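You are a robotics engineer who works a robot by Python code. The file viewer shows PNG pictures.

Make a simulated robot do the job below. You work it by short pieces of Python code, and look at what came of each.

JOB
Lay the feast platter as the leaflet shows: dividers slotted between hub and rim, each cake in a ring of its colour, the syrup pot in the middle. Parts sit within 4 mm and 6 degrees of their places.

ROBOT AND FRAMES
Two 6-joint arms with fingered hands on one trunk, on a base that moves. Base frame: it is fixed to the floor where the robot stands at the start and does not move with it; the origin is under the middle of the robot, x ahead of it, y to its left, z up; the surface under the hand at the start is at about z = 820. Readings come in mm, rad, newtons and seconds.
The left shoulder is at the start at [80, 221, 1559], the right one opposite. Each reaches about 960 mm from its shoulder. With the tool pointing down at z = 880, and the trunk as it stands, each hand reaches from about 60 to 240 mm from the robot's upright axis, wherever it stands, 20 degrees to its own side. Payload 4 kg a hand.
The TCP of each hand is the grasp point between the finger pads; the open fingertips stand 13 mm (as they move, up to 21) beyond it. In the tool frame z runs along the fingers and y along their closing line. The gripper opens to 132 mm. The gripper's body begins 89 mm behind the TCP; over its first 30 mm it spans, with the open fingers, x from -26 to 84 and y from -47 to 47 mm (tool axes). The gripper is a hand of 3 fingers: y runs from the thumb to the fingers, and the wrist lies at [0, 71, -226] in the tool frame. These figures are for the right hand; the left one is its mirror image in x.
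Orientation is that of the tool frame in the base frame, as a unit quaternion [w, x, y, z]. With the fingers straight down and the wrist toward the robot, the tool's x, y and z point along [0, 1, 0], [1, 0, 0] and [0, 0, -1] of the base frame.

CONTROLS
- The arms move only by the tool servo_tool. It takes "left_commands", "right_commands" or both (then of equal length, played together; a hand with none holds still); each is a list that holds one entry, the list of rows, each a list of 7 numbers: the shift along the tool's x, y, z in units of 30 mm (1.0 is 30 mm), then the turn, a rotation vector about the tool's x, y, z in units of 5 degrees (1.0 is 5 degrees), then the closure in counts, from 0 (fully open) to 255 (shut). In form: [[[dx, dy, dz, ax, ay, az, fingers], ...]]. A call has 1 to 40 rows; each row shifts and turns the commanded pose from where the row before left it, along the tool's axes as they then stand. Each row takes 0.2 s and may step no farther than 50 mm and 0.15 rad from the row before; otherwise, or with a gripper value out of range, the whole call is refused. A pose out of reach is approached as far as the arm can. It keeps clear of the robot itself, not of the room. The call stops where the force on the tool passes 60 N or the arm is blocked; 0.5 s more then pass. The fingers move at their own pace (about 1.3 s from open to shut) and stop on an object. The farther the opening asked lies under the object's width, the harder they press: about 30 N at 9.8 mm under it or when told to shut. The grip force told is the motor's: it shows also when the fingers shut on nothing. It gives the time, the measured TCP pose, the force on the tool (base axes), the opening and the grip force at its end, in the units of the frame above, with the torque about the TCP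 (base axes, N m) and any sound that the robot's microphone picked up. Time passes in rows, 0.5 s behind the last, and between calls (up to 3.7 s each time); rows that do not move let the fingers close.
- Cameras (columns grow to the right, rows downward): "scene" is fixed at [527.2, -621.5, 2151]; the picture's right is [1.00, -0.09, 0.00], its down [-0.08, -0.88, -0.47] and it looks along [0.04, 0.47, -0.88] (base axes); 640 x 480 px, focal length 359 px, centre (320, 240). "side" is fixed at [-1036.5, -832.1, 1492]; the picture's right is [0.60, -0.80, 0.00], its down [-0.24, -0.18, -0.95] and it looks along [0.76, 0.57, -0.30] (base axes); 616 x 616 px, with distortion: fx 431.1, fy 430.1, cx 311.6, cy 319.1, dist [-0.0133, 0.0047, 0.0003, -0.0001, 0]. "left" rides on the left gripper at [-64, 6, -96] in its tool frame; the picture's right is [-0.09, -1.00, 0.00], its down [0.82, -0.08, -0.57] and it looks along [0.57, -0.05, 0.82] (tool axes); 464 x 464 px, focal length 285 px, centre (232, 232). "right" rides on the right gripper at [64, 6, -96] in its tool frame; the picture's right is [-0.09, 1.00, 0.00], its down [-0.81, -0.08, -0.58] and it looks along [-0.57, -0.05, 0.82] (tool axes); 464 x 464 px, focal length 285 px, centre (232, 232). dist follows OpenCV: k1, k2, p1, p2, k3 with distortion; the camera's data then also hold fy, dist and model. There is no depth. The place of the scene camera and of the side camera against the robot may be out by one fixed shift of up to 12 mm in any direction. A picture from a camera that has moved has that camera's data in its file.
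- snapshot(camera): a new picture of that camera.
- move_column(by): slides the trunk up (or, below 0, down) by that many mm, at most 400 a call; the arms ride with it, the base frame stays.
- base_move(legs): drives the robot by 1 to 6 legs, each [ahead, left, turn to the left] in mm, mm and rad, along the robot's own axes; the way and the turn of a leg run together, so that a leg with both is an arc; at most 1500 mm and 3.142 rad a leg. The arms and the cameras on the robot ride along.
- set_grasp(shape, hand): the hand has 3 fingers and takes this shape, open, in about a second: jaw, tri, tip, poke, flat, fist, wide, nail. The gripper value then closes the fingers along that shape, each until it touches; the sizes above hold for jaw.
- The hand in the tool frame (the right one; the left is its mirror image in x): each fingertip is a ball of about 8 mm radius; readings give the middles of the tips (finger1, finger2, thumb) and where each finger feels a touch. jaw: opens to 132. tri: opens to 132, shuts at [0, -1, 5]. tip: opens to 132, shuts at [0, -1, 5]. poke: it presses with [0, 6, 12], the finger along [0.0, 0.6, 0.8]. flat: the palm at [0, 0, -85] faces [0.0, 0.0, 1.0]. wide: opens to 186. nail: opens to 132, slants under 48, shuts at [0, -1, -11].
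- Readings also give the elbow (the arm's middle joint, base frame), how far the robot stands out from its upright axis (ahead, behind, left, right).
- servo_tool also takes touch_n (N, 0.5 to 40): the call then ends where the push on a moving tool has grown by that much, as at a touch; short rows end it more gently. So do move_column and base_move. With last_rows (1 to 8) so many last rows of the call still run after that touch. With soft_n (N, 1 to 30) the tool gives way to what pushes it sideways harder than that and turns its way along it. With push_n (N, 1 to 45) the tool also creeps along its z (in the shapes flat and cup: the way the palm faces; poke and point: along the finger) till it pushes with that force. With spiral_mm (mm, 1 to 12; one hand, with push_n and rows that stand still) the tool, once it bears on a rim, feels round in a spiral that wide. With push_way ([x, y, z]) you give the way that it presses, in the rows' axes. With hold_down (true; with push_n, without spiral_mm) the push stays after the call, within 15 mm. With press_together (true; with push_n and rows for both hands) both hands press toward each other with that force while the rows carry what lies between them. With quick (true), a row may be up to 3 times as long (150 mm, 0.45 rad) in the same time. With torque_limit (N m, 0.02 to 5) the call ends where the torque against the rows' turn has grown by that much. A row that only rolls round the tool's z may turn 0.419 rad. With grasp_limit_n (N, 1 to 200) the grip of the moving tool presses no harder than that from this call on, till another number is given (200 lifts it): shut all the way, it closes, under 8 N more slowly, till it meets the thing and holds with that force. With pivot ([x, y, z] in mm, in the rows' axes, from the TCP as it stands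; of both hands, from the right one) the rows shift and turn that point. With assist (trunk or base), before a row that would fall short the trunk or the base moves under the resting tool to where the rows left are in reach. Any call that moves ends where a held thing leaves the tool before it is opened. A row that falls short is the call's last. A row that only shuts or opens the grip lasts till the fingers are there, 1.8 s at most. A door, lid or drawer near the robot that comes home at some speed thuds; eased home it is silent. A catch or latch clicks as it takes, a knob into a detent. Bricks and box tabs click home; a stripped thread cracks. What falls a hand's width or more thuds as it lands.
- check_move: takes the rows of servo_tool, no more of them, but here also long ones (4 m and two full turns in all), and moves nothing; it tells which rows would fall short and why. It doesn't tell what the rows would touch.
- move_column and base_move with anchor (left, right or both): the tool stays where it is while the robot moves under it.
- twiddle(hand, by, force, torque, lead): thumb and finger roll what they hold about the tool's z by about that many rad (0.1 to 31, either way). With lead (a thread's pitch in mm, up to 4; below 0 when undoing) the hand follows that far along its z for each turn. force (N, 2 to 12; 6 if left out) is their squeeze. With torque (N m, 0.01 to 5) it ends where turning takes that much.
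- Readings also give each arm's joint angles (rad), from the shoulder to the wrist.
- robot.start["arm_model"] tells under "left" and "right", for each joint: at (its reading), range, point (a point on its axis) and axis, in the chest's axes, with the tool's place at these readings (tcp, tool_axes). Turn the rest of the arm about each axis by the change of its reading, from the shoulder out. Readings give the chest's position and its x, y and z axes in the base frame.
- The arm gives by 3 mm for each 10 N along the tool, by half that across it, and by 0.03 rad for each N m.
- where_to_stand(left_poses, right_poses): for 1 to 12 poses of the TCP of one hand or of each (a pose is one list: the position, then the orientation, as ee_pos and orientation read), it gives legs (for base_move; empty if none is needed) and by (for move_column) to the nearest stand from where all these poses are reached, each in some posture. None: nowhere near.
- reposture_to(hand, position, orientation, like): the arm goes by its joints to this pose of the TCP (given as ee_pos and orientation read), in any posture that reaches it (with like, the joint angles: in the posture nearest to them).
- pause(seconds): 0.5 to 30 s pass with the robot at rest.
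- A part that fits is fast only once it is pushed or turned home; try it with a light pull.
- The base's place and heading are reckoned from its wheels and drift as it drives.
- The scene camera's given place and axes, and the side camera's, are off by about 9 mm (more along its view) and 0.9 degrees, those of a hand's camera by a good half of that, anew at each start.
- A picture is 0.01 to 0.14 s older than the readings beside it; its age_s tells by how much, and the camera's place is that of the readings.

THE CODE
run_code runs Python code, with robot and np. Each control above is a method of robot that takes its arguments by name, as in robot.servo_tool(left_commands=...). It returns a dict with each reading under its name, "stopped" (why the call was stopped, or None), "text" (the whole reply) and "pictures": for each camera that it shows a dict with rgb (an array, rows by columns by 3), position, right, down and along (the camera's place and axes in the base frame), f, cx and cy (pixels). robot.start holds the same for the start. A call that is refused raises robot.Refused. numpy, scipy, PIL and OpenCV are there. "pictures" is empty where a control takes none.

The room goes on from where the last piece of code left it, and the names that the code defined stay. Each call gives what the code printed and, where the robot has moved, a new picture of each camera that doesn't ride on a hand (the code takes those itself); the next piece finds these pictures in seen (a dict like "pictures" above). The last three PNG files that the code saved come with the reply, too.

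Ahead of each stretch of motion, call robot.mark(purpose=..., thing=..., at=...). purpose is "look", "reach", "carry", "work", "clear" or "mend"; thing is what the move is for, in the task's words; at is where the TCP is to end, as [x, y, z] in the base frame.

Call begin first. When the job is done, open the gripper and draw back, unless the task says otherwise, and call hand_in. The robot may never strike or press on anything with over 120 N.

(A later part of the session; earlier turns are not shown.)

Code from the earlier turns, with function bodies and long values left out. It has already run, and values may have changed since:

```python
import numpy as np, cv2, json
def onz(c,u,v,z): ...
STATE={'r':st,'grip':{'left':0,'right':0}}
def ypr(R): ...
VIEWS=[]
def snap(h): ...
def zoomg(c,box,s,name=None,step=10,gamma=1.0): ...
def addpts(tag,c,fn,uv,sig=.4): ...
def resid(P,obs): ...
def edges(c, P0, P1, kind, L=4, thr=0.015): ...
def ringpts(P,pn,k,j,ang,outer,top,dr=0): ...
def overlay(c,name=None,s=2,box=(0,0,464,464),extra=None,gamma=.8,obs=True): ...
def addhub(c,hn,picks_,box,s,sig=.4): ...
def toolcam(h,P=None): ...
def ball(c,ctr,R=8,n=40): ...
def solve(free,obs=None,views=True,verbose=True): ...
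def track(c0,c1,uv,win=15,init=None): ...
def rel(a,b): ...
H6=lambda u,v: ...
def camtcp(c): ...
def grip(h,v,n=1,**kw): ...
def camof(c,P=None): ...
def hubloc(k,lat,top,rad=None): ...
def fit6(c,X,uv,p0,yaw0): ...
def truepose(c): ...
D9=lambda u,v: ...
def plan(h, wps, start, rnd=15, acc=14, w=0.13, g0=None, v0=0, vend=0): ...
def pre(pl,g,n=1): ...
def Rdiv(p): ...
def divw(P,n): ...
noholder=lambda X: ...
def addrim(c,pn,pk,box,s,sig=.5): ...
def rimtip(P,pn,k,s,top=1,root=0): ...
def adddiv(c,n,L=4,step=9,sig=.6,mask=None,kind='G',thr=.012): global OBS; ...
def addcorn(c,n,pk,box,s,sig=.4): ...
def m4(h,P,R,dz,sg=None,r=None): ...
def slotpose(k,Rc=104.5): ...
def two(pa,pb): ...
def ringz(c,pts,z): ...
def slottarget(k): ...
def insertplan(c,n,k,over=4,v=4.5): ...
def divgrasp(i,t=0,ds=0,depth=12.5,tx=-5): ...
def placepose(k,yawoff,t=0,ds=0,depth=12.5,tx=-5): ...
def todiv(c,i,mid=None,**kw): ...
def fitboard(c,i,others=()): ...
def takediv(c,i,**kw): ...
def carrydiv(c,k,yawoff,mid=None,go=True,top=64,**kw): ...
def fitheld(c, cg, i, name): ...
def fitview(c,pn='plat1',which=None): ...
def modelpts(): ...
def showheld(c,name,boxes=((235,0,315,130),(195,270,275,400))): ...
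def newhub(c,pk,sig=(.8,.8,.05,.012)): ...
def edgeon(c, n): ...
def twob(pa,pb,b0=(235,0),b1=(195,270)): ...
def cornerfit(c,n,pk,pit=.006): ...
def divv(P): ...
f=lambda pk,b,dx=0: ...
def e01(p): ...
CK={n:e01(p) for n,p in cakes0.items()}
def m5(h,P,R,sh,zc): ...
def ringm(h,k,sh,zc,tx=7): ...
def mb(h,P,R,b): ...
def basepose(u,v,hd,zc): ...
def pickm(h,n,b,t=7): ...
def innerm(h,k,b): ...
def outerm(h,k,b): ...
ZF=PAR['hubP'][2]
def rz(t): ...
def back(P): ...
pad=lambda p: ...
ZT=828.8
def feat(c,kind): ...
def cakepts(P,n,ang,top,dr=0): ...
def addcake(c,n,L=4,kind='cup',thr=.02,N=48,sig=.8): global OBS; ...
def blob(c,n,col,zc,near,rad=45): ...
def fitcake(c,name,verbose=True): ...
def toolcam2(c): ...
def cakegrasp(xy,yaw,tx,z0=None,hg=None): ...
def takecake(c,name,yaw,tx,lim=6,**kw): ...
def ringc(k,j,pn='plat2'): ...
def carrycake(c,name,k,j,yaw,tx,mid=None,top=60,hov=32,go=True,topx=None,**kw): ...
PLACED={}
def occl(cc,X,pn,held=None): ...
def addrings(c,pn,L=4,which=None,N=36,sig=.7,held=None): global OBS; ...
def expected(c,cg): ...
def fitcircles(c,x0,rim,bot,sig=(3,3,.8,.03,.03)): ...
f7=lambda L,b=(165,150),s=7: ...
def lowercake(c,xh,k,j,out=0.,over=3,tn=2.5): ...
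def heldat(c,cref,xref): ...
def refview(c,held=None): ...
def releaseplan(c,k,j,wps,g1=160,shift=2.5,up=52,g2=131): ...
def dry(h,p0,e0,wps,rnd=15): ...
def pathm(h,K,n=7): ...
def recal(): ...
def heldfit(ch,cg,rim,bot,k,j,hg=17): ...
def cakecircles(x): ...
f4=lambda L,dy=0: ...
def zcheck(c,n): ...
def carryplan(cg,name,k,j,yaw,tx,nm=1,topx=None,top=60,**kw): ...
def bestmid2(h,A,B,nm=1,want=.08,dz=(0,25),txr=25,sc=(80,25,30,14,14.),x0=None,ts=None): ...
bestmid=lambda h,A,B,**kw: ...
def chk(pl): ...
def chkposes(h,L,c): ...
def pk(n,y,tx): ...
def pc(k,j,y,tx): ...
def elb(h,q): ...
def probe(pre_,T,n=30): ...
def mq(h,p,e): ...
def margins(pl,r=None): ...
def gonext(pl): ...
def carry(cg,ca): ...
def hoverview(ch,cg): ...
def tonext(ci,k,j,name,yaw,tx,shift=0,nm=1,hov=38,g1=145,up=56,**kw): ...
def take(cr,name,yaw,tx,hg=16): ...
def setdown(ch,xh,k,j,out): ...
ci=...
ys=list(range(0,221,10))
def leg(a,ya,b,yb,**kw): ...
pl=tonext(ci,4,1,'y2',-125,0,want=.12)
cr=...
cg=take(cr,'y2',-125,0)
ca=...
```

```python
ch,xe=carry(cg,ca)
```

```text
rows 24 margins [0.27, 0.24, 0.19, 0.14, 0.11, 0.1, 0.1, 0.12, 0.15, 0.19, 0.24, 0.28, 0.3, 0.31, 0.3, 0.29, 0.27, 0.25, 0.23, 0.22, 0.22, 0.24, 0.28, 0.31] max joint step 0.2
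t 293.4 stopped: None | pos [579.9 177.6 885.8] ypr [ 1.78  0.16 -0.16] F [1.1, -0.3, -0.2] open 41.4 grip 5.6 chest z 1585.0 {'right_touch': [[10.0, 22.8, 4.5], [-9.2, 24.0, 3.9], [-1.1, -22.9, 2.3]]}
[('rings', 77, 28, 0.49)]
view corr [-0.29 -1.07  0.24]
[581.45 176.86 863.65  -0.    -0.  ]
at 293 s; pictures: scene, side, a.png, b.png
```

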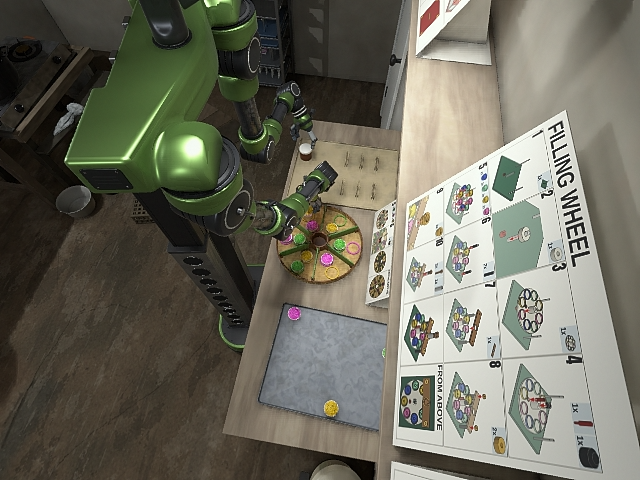

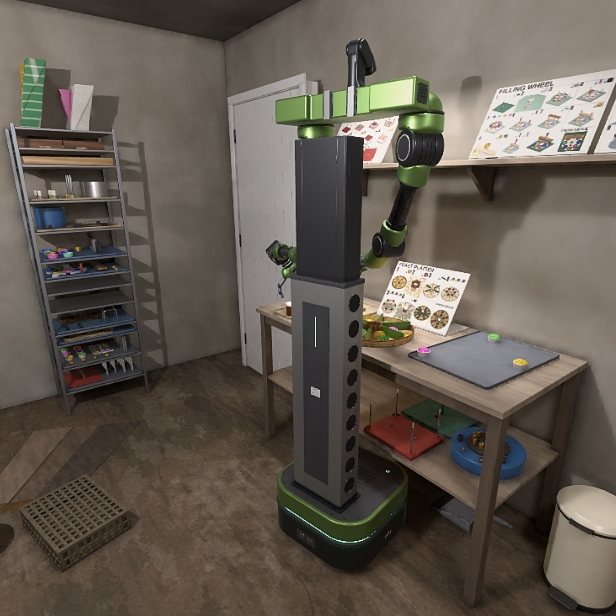

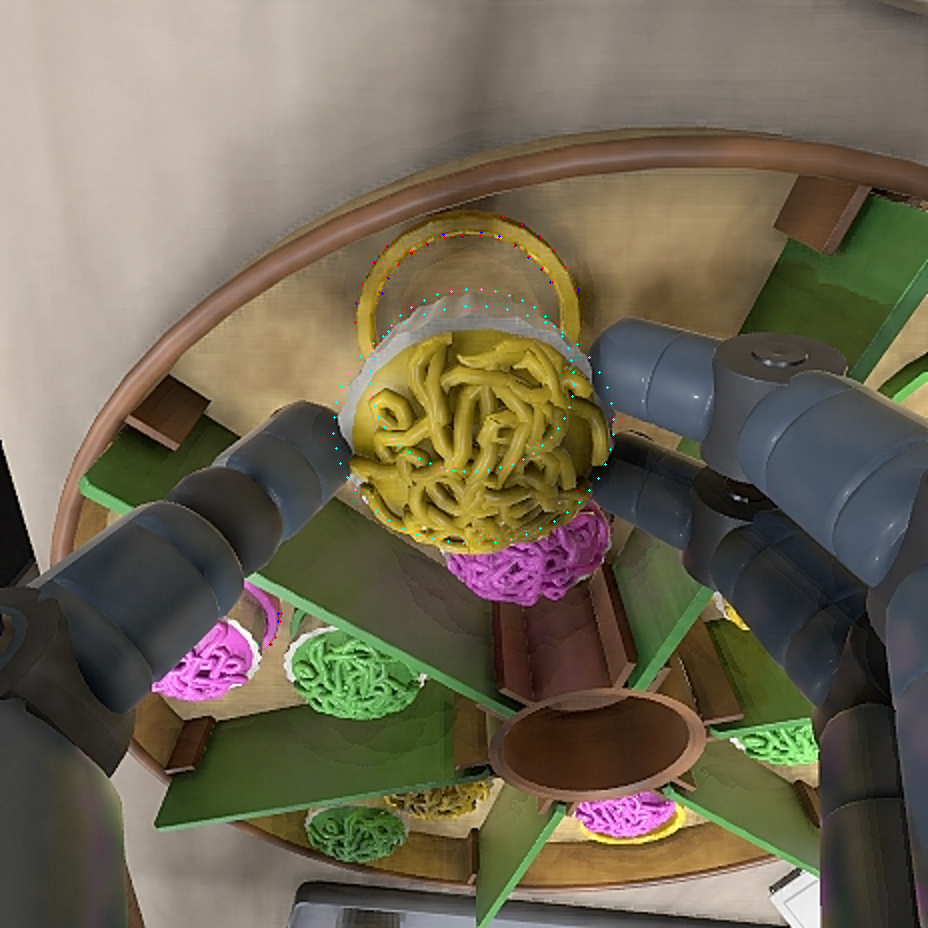

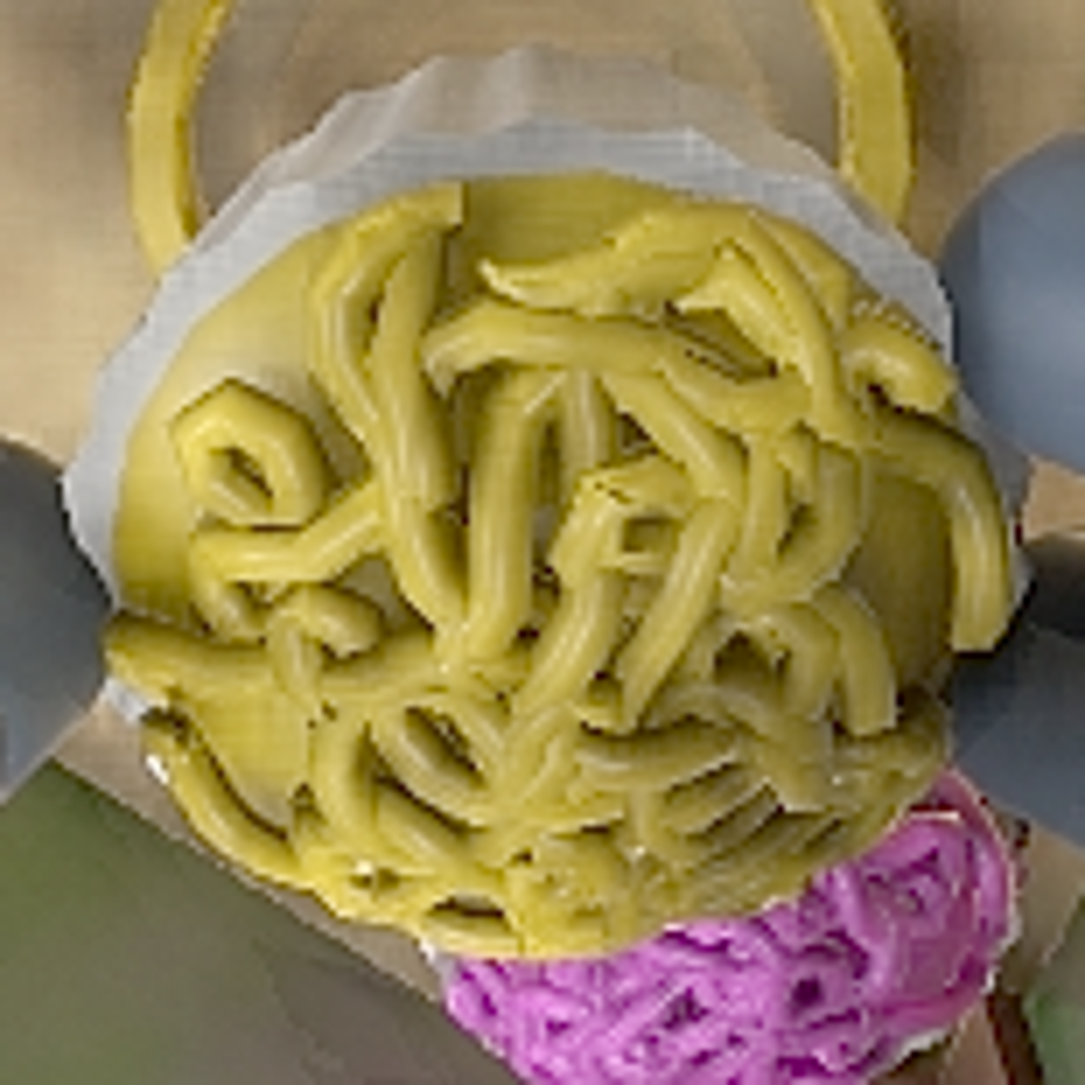

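```python
xh=heldfit(ch,cg,[(160,280),(215,240),(265,190),(340,172),(395,137),(470,135),(545,120),(615,133),(690,130),(750,168),(830,180),(940,275),(950,340),(1030,470),(1028,580),(160,780),(105,695),(65,485),(92,435),(98,375),(145,325)],[(315,128),(345,95),(395,86),(435,58),(490,58),(535,45),(585,58),(635,57),(680,86),(735,96)],2,1,hg=16)
if np.linalg.norm((xh[:3]-ringc(2,1)[0])[:2])<5 and np.abs(xh[3:]).max()<.05: ci=setdown(ch,xh,2,1,0)
```

```text
circle res mm [ 0.3 -0.1  0.5 -0.3  0.4 -0.3  0.1 -0.4  0.3 -0.5  0.5  0.2 -1.3 -0.  -0.   0.1 -0.1  0.  -0.7  0.1 -0.5 -0.1  0.5 -0.3  0.4 -0.2  0.3 -0.3  0.2
 -0.6  0.2]
exp [581.45 176.86 863.65] fit [581.81 175.85 863.48] off ring [ 0.95 -1.65 32.74] in tool [-1.26  1.52  5.02] tilt [0.58 0.3 ]
shift [ -0.95   1.65 -32.74]
rows 10 margins [0.32, 0.34, 0.36, 0.38, 0.4, 0.41, 0.39, 0.37, 0.35, 0.32] max joint step 0.03
t 296.3 stopped: stopped in row 10 (right hand): the force on the tool changed by as much as was asked; the commanded pose now lies on the row's line, as far along as the tool got | pos [579.8 179.8 849.7] ypr [ 1.78  0.16 -0.16] F [0.2, 0.3, 0.1] open 41.4 grip 6.2 chest z 1584.9 {'right_touch': [[9.9, 22.9, 4.2], [-9.5, 24.2, 4.2], [-1.7, -22.8, 3.4]]}
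left to go [ 1.09  0.59 -1.45] [[12.4, 28.6, 5.2], [-11.8, 29.4, 5.4], [-0.5, -29.0, 4.1]]
cake [581.95 178.09 829.29   0.01   0.01] err [ 1.09  0.59 -1.45]
at 296 s; pictures: scene, side, a.png, b.png
```

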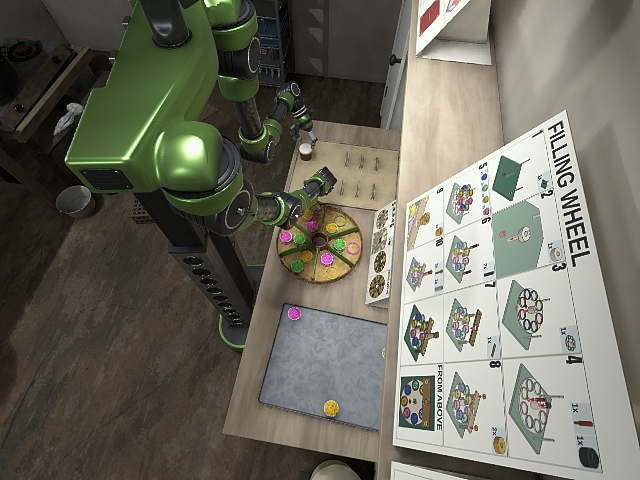

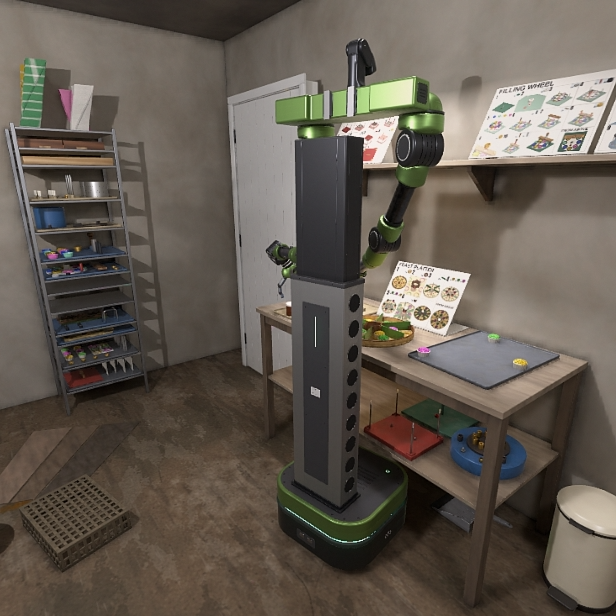

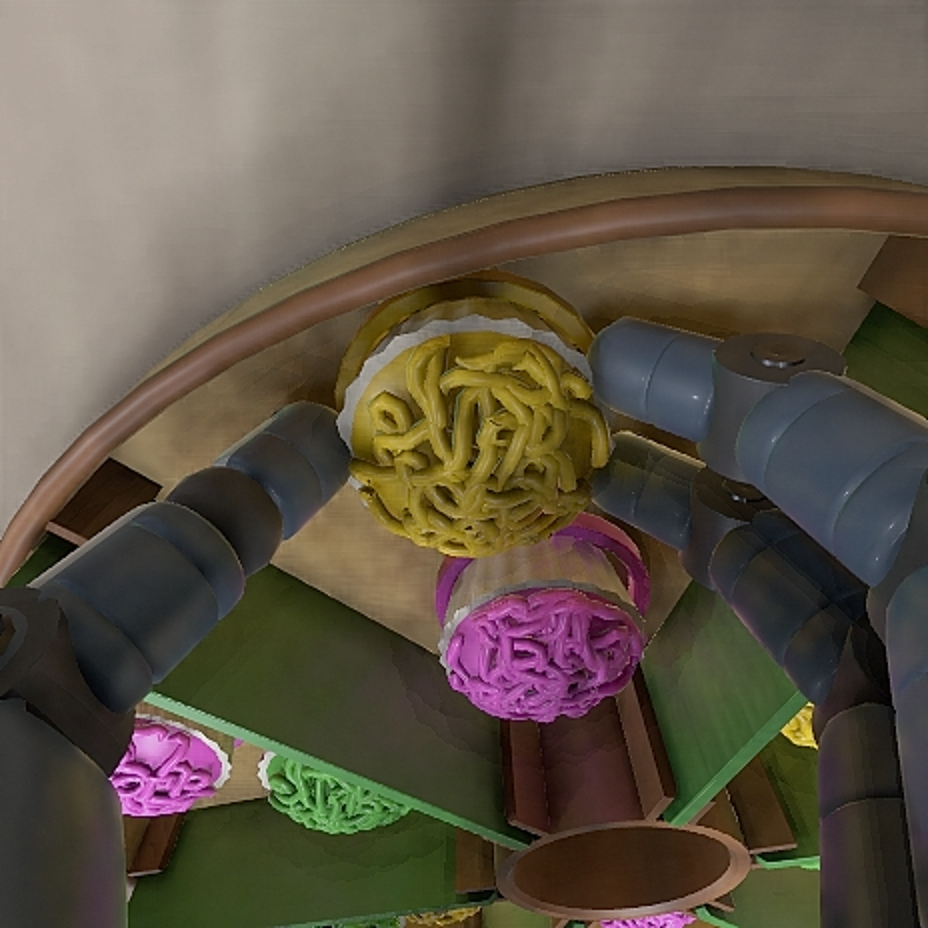

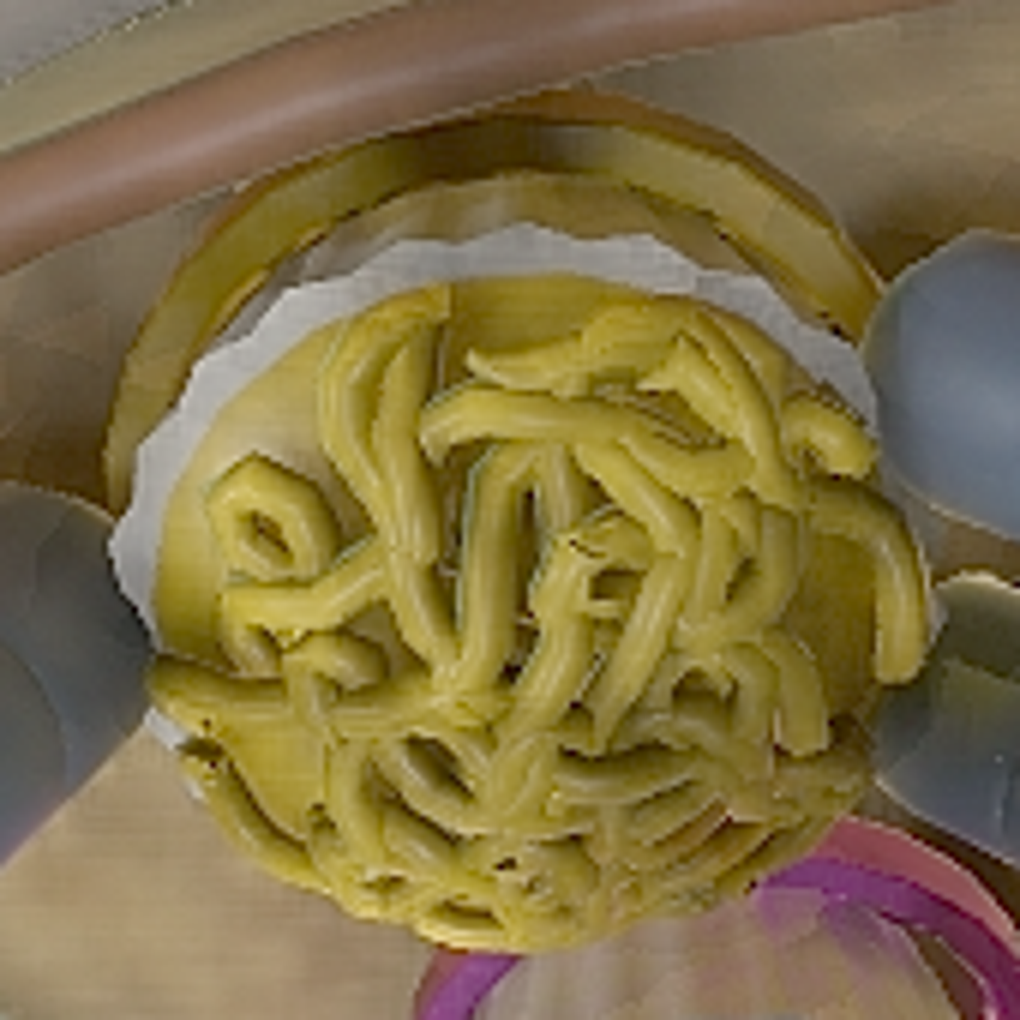

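```python
PLACED[(2,1)]=ringc(2,1)[0]
def tipz(pl,o=41.5):
    return [round(min((p+R@np.array(t))[2]-8 for t in ([12,o-2,5],[-12,o-2,5],[0,-o,4]))) for p,R in pl['poses']]
pl=tonext(ci,2,1,'m1',62,0,want=.06);print(tipz(pl));print([np.r_[p[:2],ypr(R)].round().tolist() for p,R in pl['poses']])
```

```text
min margin 0.06 offsets [[-5.4, 0.0, 6.1, -15.2, -1.3]]
rows 19 margins [0.34, 0.39, 0.39, 0.36, 0.29, 0.22, 0.16, 0.1, 0.07, 0.07, 0.1, 0.1, 0.07, 0.06, 0.08, 0.12, 0.17, 0.22, 0.26] max joint step 0.21
[838, 844, 850, 859, 877, 893, 892, 889, 887, 884, 882, 882, 884, 885, 887, 888, 887, 879, 873]
[[580.0, 179.0, 2.0, 0.0, -0.0], [580.0, 179.0, 2.0, 0.0, -0.0], [580.0, 179.0, 2.0, 0.0, -0.0], [580.0, 179.0, 2.0, 0.0, -0.0], [580.0, 179.0, 2.0, 0.0, -0.0], [578.0, 170.0, 3.0, 0.0, -1.0], [572.0, 144.0, 8.0, -0.0, -3.0], [563.0, 107.0, 15.0, -0.0, -6.0], [553.0, 68.0, 22.0, -1.0, -8.0], [544.0, 30.0, 28.0, -1.0, -11.0], [534.0, -9.0, 35.0, -1.0, -14.0], [525.0, -50.0, 41.0, -1.0, -13.0], [517.0, -91.0, 46.0, -1.0, -10.0], [509.0, -132.0, 51.0, -1.0, -7.0], [502.0, -173.0, 55.0, -0.0, -4.0], [495.0, -207.0, 59.0, -0.0, -2.0], [491.0, -229.0, 62.0, -0.0, -0.0], [488.0, -242.0, 62.0, 0.0, 0.0], [486.0, -249.0, 62.0, 0.0, 0.0]]
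at 296 s; pictures: scene, side
```

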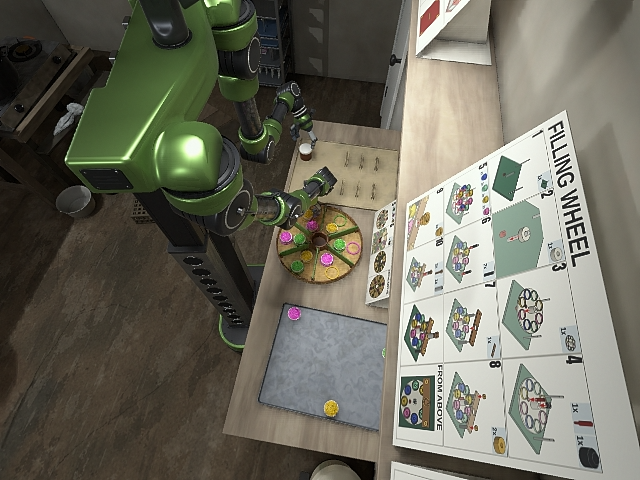

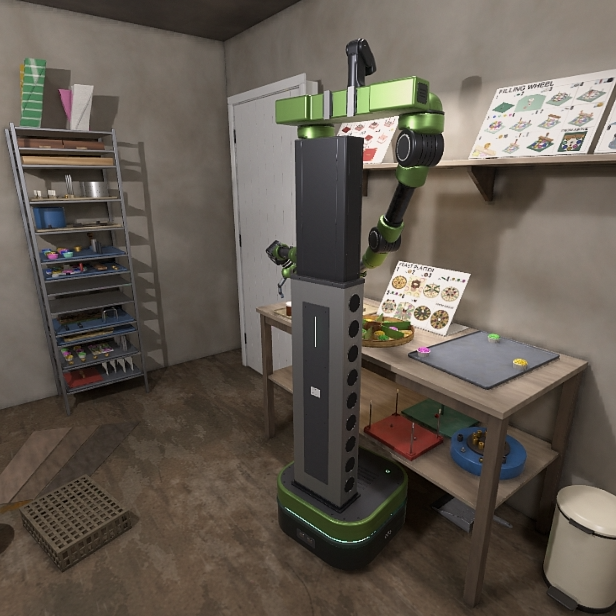

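```python
cr=gonext(pl)
zoomg(VIEWS[62],(250,0,464,290),4,'b.png',gamma=.8)
```

```text
t 302.2 stopped: None | pos [ 486.7 -250.1  884.9] ypr [62.23  0.17 -0.19] F [-0.2, 0.1, -0.1] open 63.8 grip 0.1 chest z 1583.9 {}
ck_m1 [487.2979, -247.6899, 828.753, 0.0, -0.0] +- [0.087, 0.0847, 0.0949, 0.0001, 0.0001]
[('ck_m1', 79, 50, 0.47)]
m1 blob [ 488.01 -247.88] fit [ 487.3  -247.69] was [ 486.8  -248.16]
dz -0.535993282239474
at 302 s; pictures: scene, side, a.png, b.png
```

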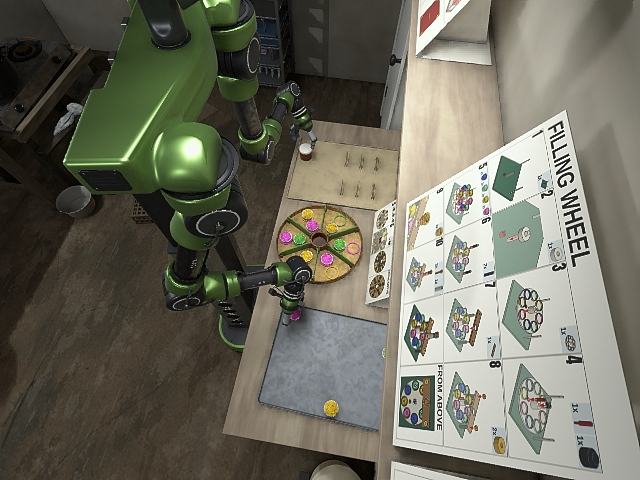

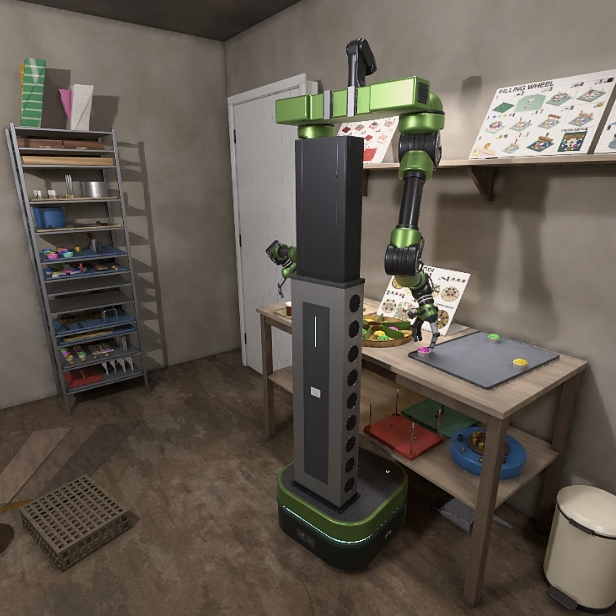

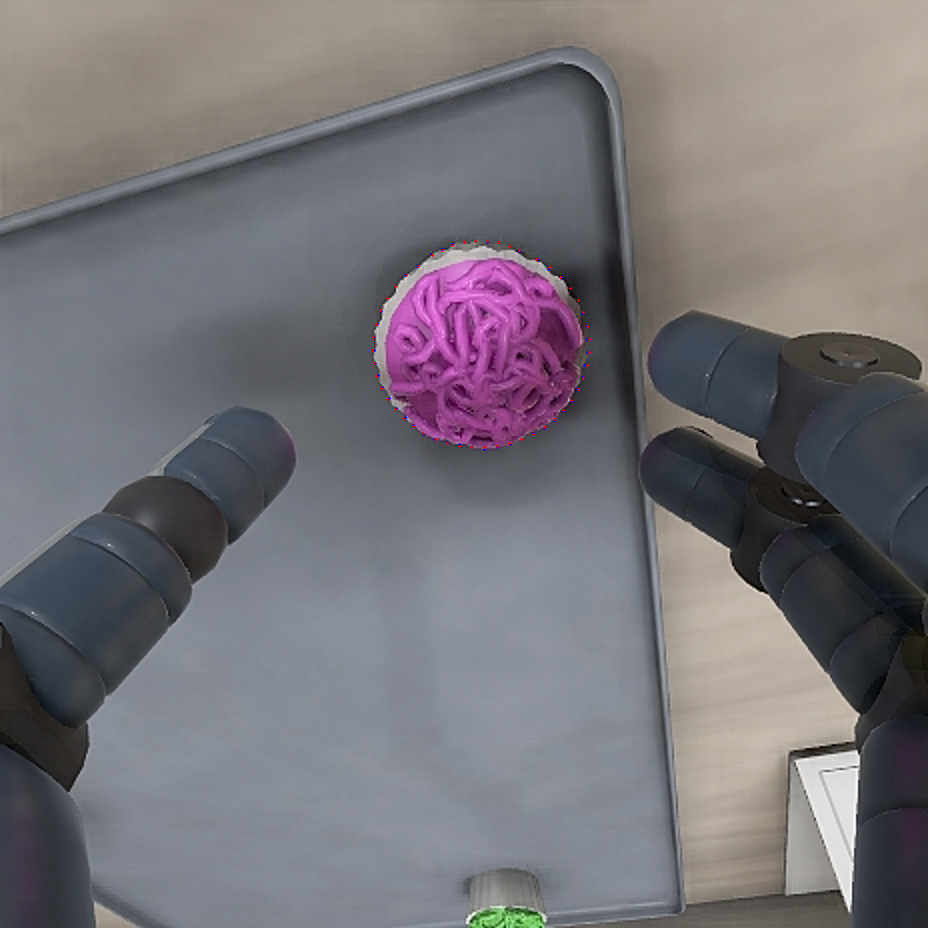

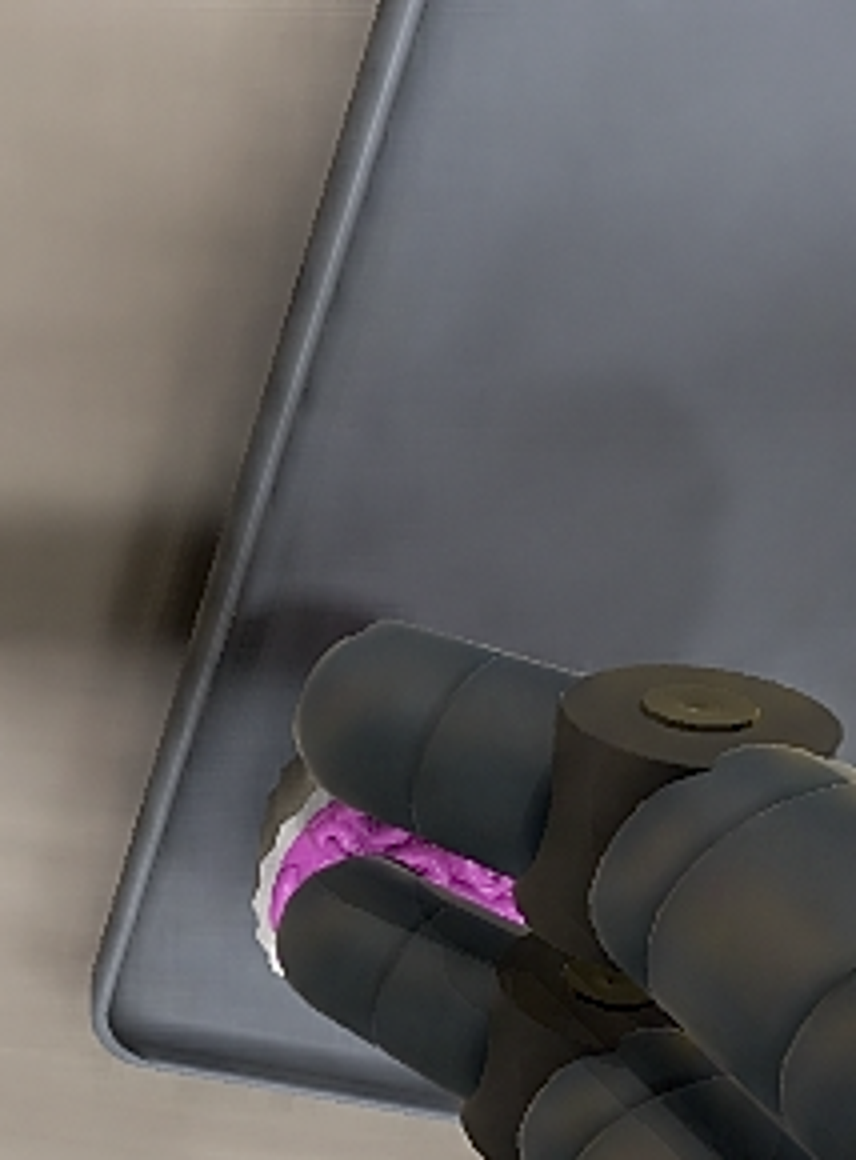

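```python
c79=camof(cr);c71=camof(VIEWS[71]);c63=camof(VIEWS[63])
for hh in (0,4,8,12,16):
    z=ZT+hh;a,b=[onz(c79,u/2,v/2,z)[:2] for u,v in ((100,196),(520,66))];t=(b-a)/np.linalg.norm(b-a);n=np.array([-t[1],t[0]])
    o=[(onz(c71,u/2,v/2,z)[:2]-a)@n for u,v in ((450,820),(600,829),(800,840))]+[(onz(c63,u/2,v/2,z)[:2]-a)@n for u,v in ((420,815),(700,834))]
    e1,e2=[onz(c79,u/2,v/2,z)[:2] for u,v in ((620,200),(648,500))];t2=(e2-e1)/np.linalg.norm(e2-e1);n2=np.array([-t2[1],t2[0]])
    print(hh,np.round(o,1),n.round(2),'left rim dist',round((e1-CK['m1'])@n2,1),np.degrees(np.arctan2(n2[1],n2[0])).round(1),'near rim dist',round((a-CK['m1'])@n,1))
zoomg(VIEWS[71],(120,340,300,440),6,'a.png',gamma=.7)
```

```text
0 [20.9 20.2 18.  15.5 16.8] [-0.95  0.32] left rim dist 38.2 71.5 near rim dist 51.4
4 [11.  10.4  8.2  5.5  6.8] [-0.95  0.32] left rim dist 37.4 71.5 near rim dist 51.5
8 [ 1.1  0.5 -1.6 -4.4 -3.2] [-0.95  0.32] left rim dist 36.6 71.5 near rim dist 51.6
12 [ -8.7  -9.4 -11.4 -14.4 -13.2] [-0.95  0.32] left rim dist 35.8 71.5 near rim dist 51.8
16 [-18.6 -19.2 -21.2 -24.4 -23.2] [-0.95  0.32] left rim dist 35.0 71.5 near rim dist 51.9
at 302 s; pictures: a.png
```

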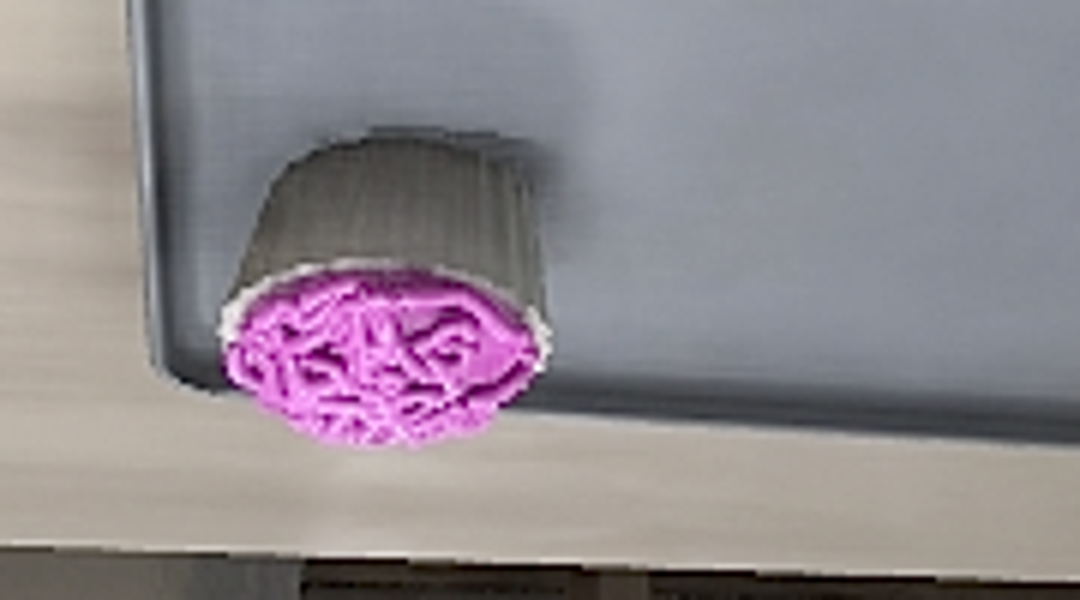

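```python
STATE['dz']=0
cg=take(cr,'m1',62,-3,hg=16.8)
if cg is not None: ca=carryplan(cg,'m1',0,1,85,-3,want=.1);print(ca)
```

```text
rows 8 margins [0.28, 0.31, 0.33, 0.35, 0.36, 0.37, 0.38, 0.39] max joint step 0.02
t 304.3 stopped: None | pos [ 488.4 -247.3  849.2] ypr [61.63  0.2  -2.67] F [0.0, 0.2, -0.2] open 63.8 grip 0.1 chest z 1583.9 {}
t 305.7 stopped: None | pos [ 488.3 -247.4  849. ] ypr [61.63  0.2  -2.67] F [0.1, -0.1, 0.4] open 41.8 grip 6.0 chest z 1583.8 {'right_touch': [[9.1, 23.7, 5.2], [-10.0, 23.2, 5.5], [1.2, -22.8, 2.6]]}
[[12.0, 28.9, 4.6], [-12.0, 29.6, 6.6], [-0.4, -29.8, 3.4]]
tcp [ 488.49 -249.69  851.  ] aim [ 486.67 -248.87  850.04]
touch r,h 23.8 18.1
touch r,h 25.3 17.8
touch r,h 23.9 18.5
min margin 0.1 offsets [[-2.3, 0.0, 1.7, -0.7, -0.4]]
rows 15 margins [0.36, 0.34, 0.27, 0.19, 0.15, 0.12, 0.1, 0.1, 0.1, 0.11, 0.14, 0.17, 0.21, 0.26, 0.29] max joint step 0.13
{'name': 'm1', 'k': 0, 'j': 1, 'yaw': 85, 'tx': -3, 'mid': [(array([ 627.27, -120.31,  905.59]), (np.float64(75.04365206692), np.float64(-0.285551844326158), np.float64(-3.5287769034473677)), None, 42)], 'topx': None, 'top': 60}
at 306 s; pictures: scene, side, a.png
```

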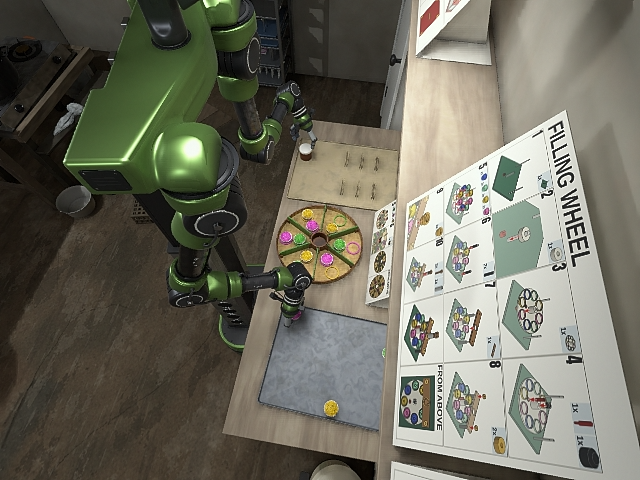

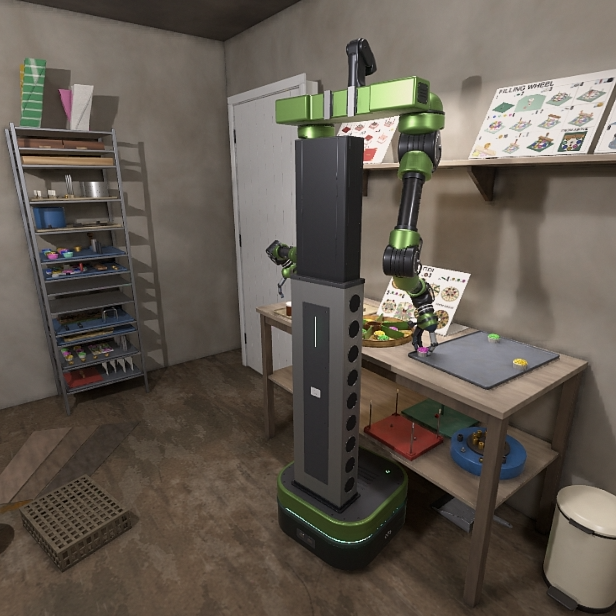

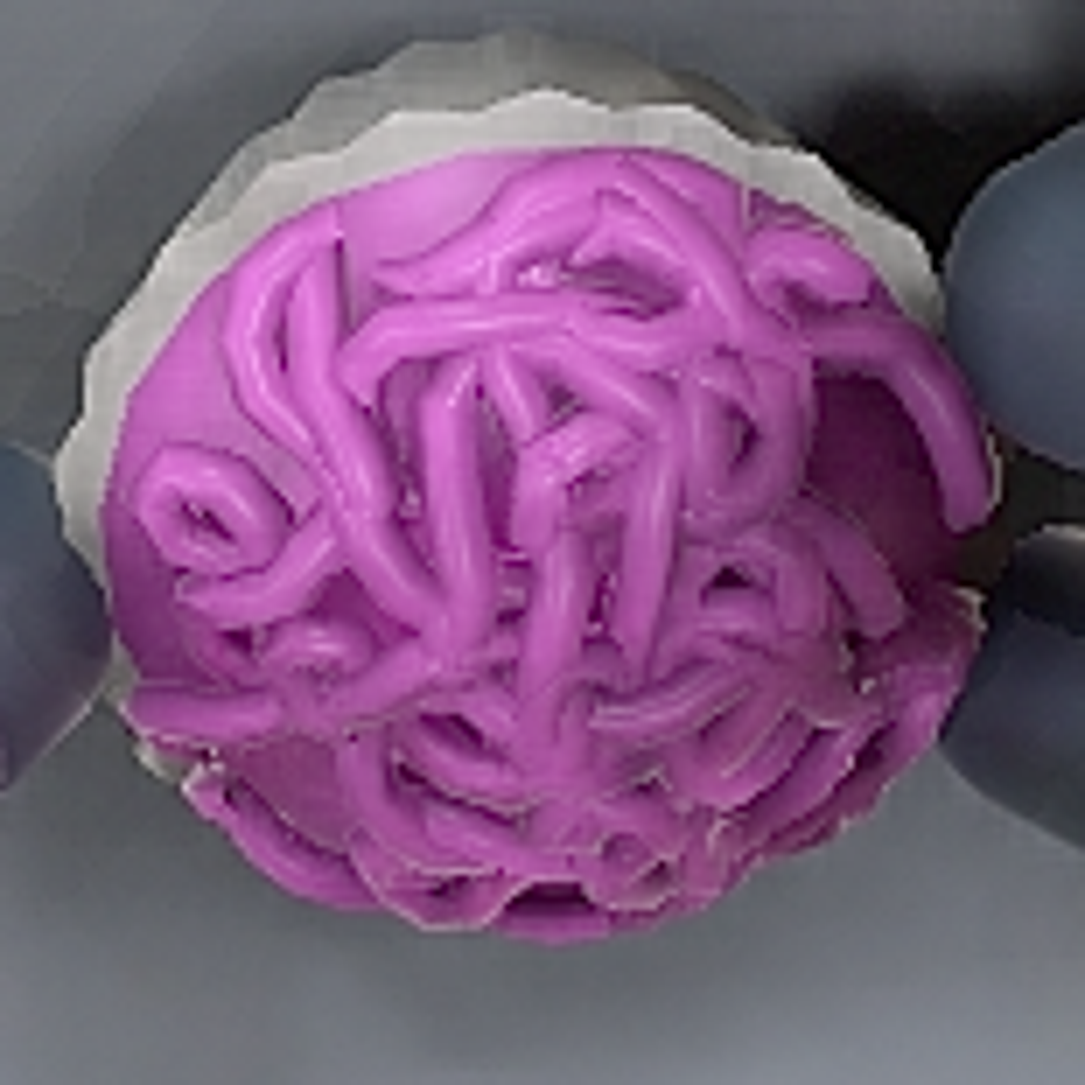

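```python
ch,xe=carry(cg,ca)
```

```text
rows 15 margins [0.36, 0.34, 0.27, 0.19, 0.15, 0.12, 0.1, 0.1, 0.1, 0.11, 0.14, 0.17, 0.21, 0.26, 0.29] max joint step 0.13
t 309.7 stopped: None | pos [750.2   4.7 881.3] ypr [84.96  0.02 -2.98] F [-0.1, 0.3, 0.6] open 41.8 grip 6.0 chest z 1584.2 {'right_touch': [[8.9, 23.8, 5.6], [-10.2, 22.4, 5.2], [1.1, -22.6, 3.1]]}
[('rings', 81, 19, 0.28)]
view corr [ 0.41 -0.46 -0.46]
[750.26   6.02 860.64   0.01  -0.  ]
at 310 s; pictures: scene, side, a.png, b.png
```

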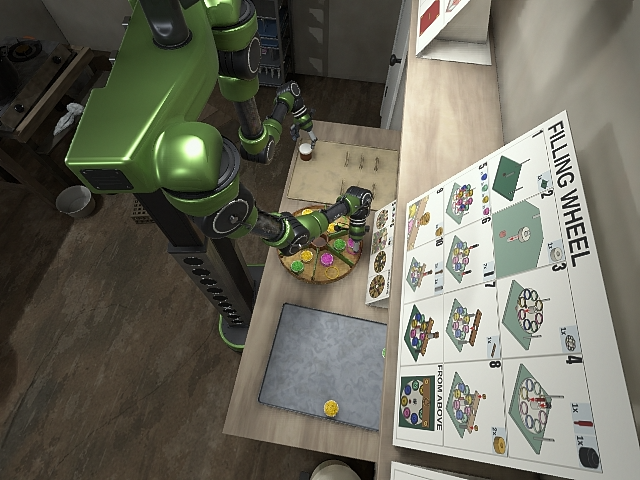

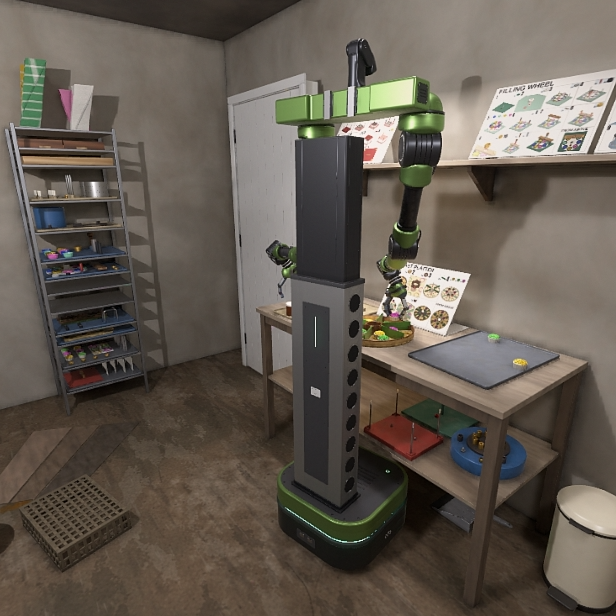

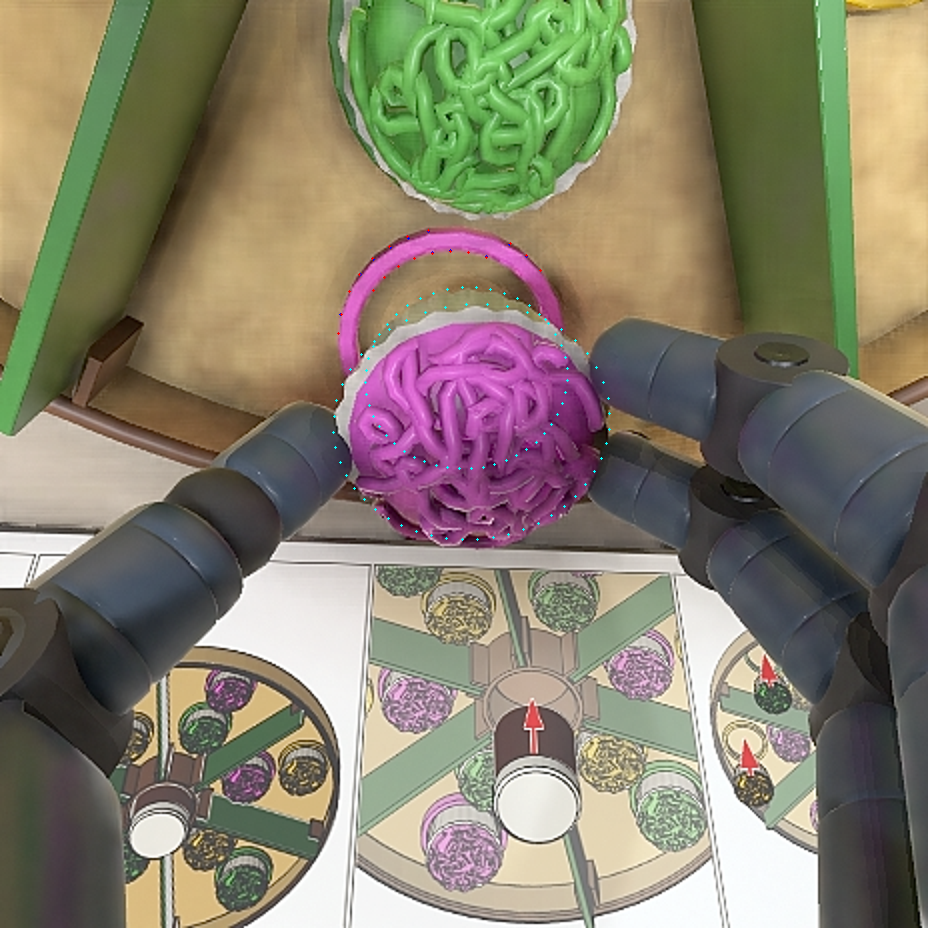

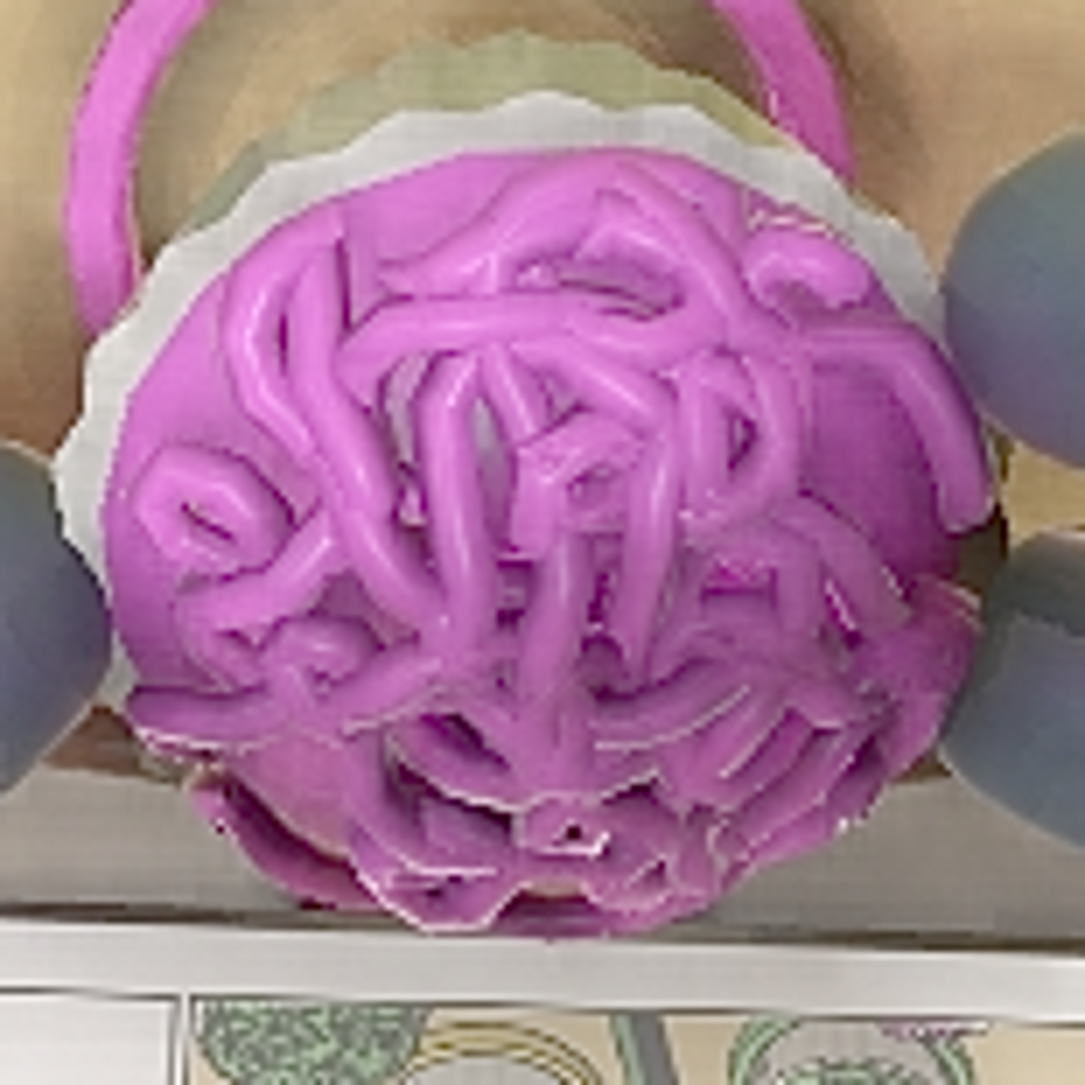

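```python
xh=heldfit(ch,cg,[(165,248),(228,215),(272,166),(345,150),(400,115),(480,110),(545,92),(610,106),(690,106),(745,143),(810,152),(855,200),(915,238),(940,300),(1005,440),(1005,555),(150,765),(108,690),(55,470),(82,420),(88,362),(135,308)],[(225,180),(250,145),(290,125),(315,88),(370,72),(415,42),(470,45),(518,31),(570,45),(620,42),(660,68),(710,80),(780,130)],0,1,hg=16)
if np.linalg.norm((xh[:3]-ringc(0,1)[0])[:2])<5 and np.abs(xh[3:]).max()<.05: ci=setdown(ch,xh,0,1,0.2)
```

```text
circle res mm [ 0.3 -0.4  0.3 -0.5  0.2 -0.3  0.4 -0.2  0.5 -0.4  0.5 -0.2  0.3 -0.7 -0.2 -0.1  0.2 -0.5  0.1 -0.6  0.2 -0.4 -0.   0.2 -0.5  0.4 -0.2  0.5 -0.3
  0.2 -0.4  0.3 -0.4  0.2  0.3]
exp [750.26   6.02 860.64] fit [750.87   6.05 860.09] off ring [-1.23  2.63 29.35] in tool [-0.79  1.08  6.81] tilt [0.36 0.43]
shift [  1.42  -2.69 -29.35]
rows 10 margins [0.29, 0.31, 0.33, 0.34, 0.36, 0.37, 0.38, 0.39, 0.4, 0.41] max joint step 0.03
t 312.6 stopped: stopped in row 10 (right hand): the force on the tool changed by as much as was asked; the commanded pose now lies on the row's line, as far along as the tool got | pos [752.    2.4 850.8] ypr [84.96  0.02 -2.98] F [0.2, -0.3, -0.3] open 41.8 grip 6.2 chest z 1584.2 {'right_touch': [[8.8, 24.6, 4.5], [-10.7, 22.9, 4.5], [1.3, -22.6, 2.8]]}
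left to go [ 0.84 -0.13 -2.39] [[12.0, 28.9, 4.6], [-12.5, 28.7, 4.5], [-0.4, -29.8, 3.4]]
cake [753.12   3.24 828.35   0.01   0.01] err [ 1.03 -0.18 -2.39]
at 313 s; pictures: scene, side, a.png, b.png
```

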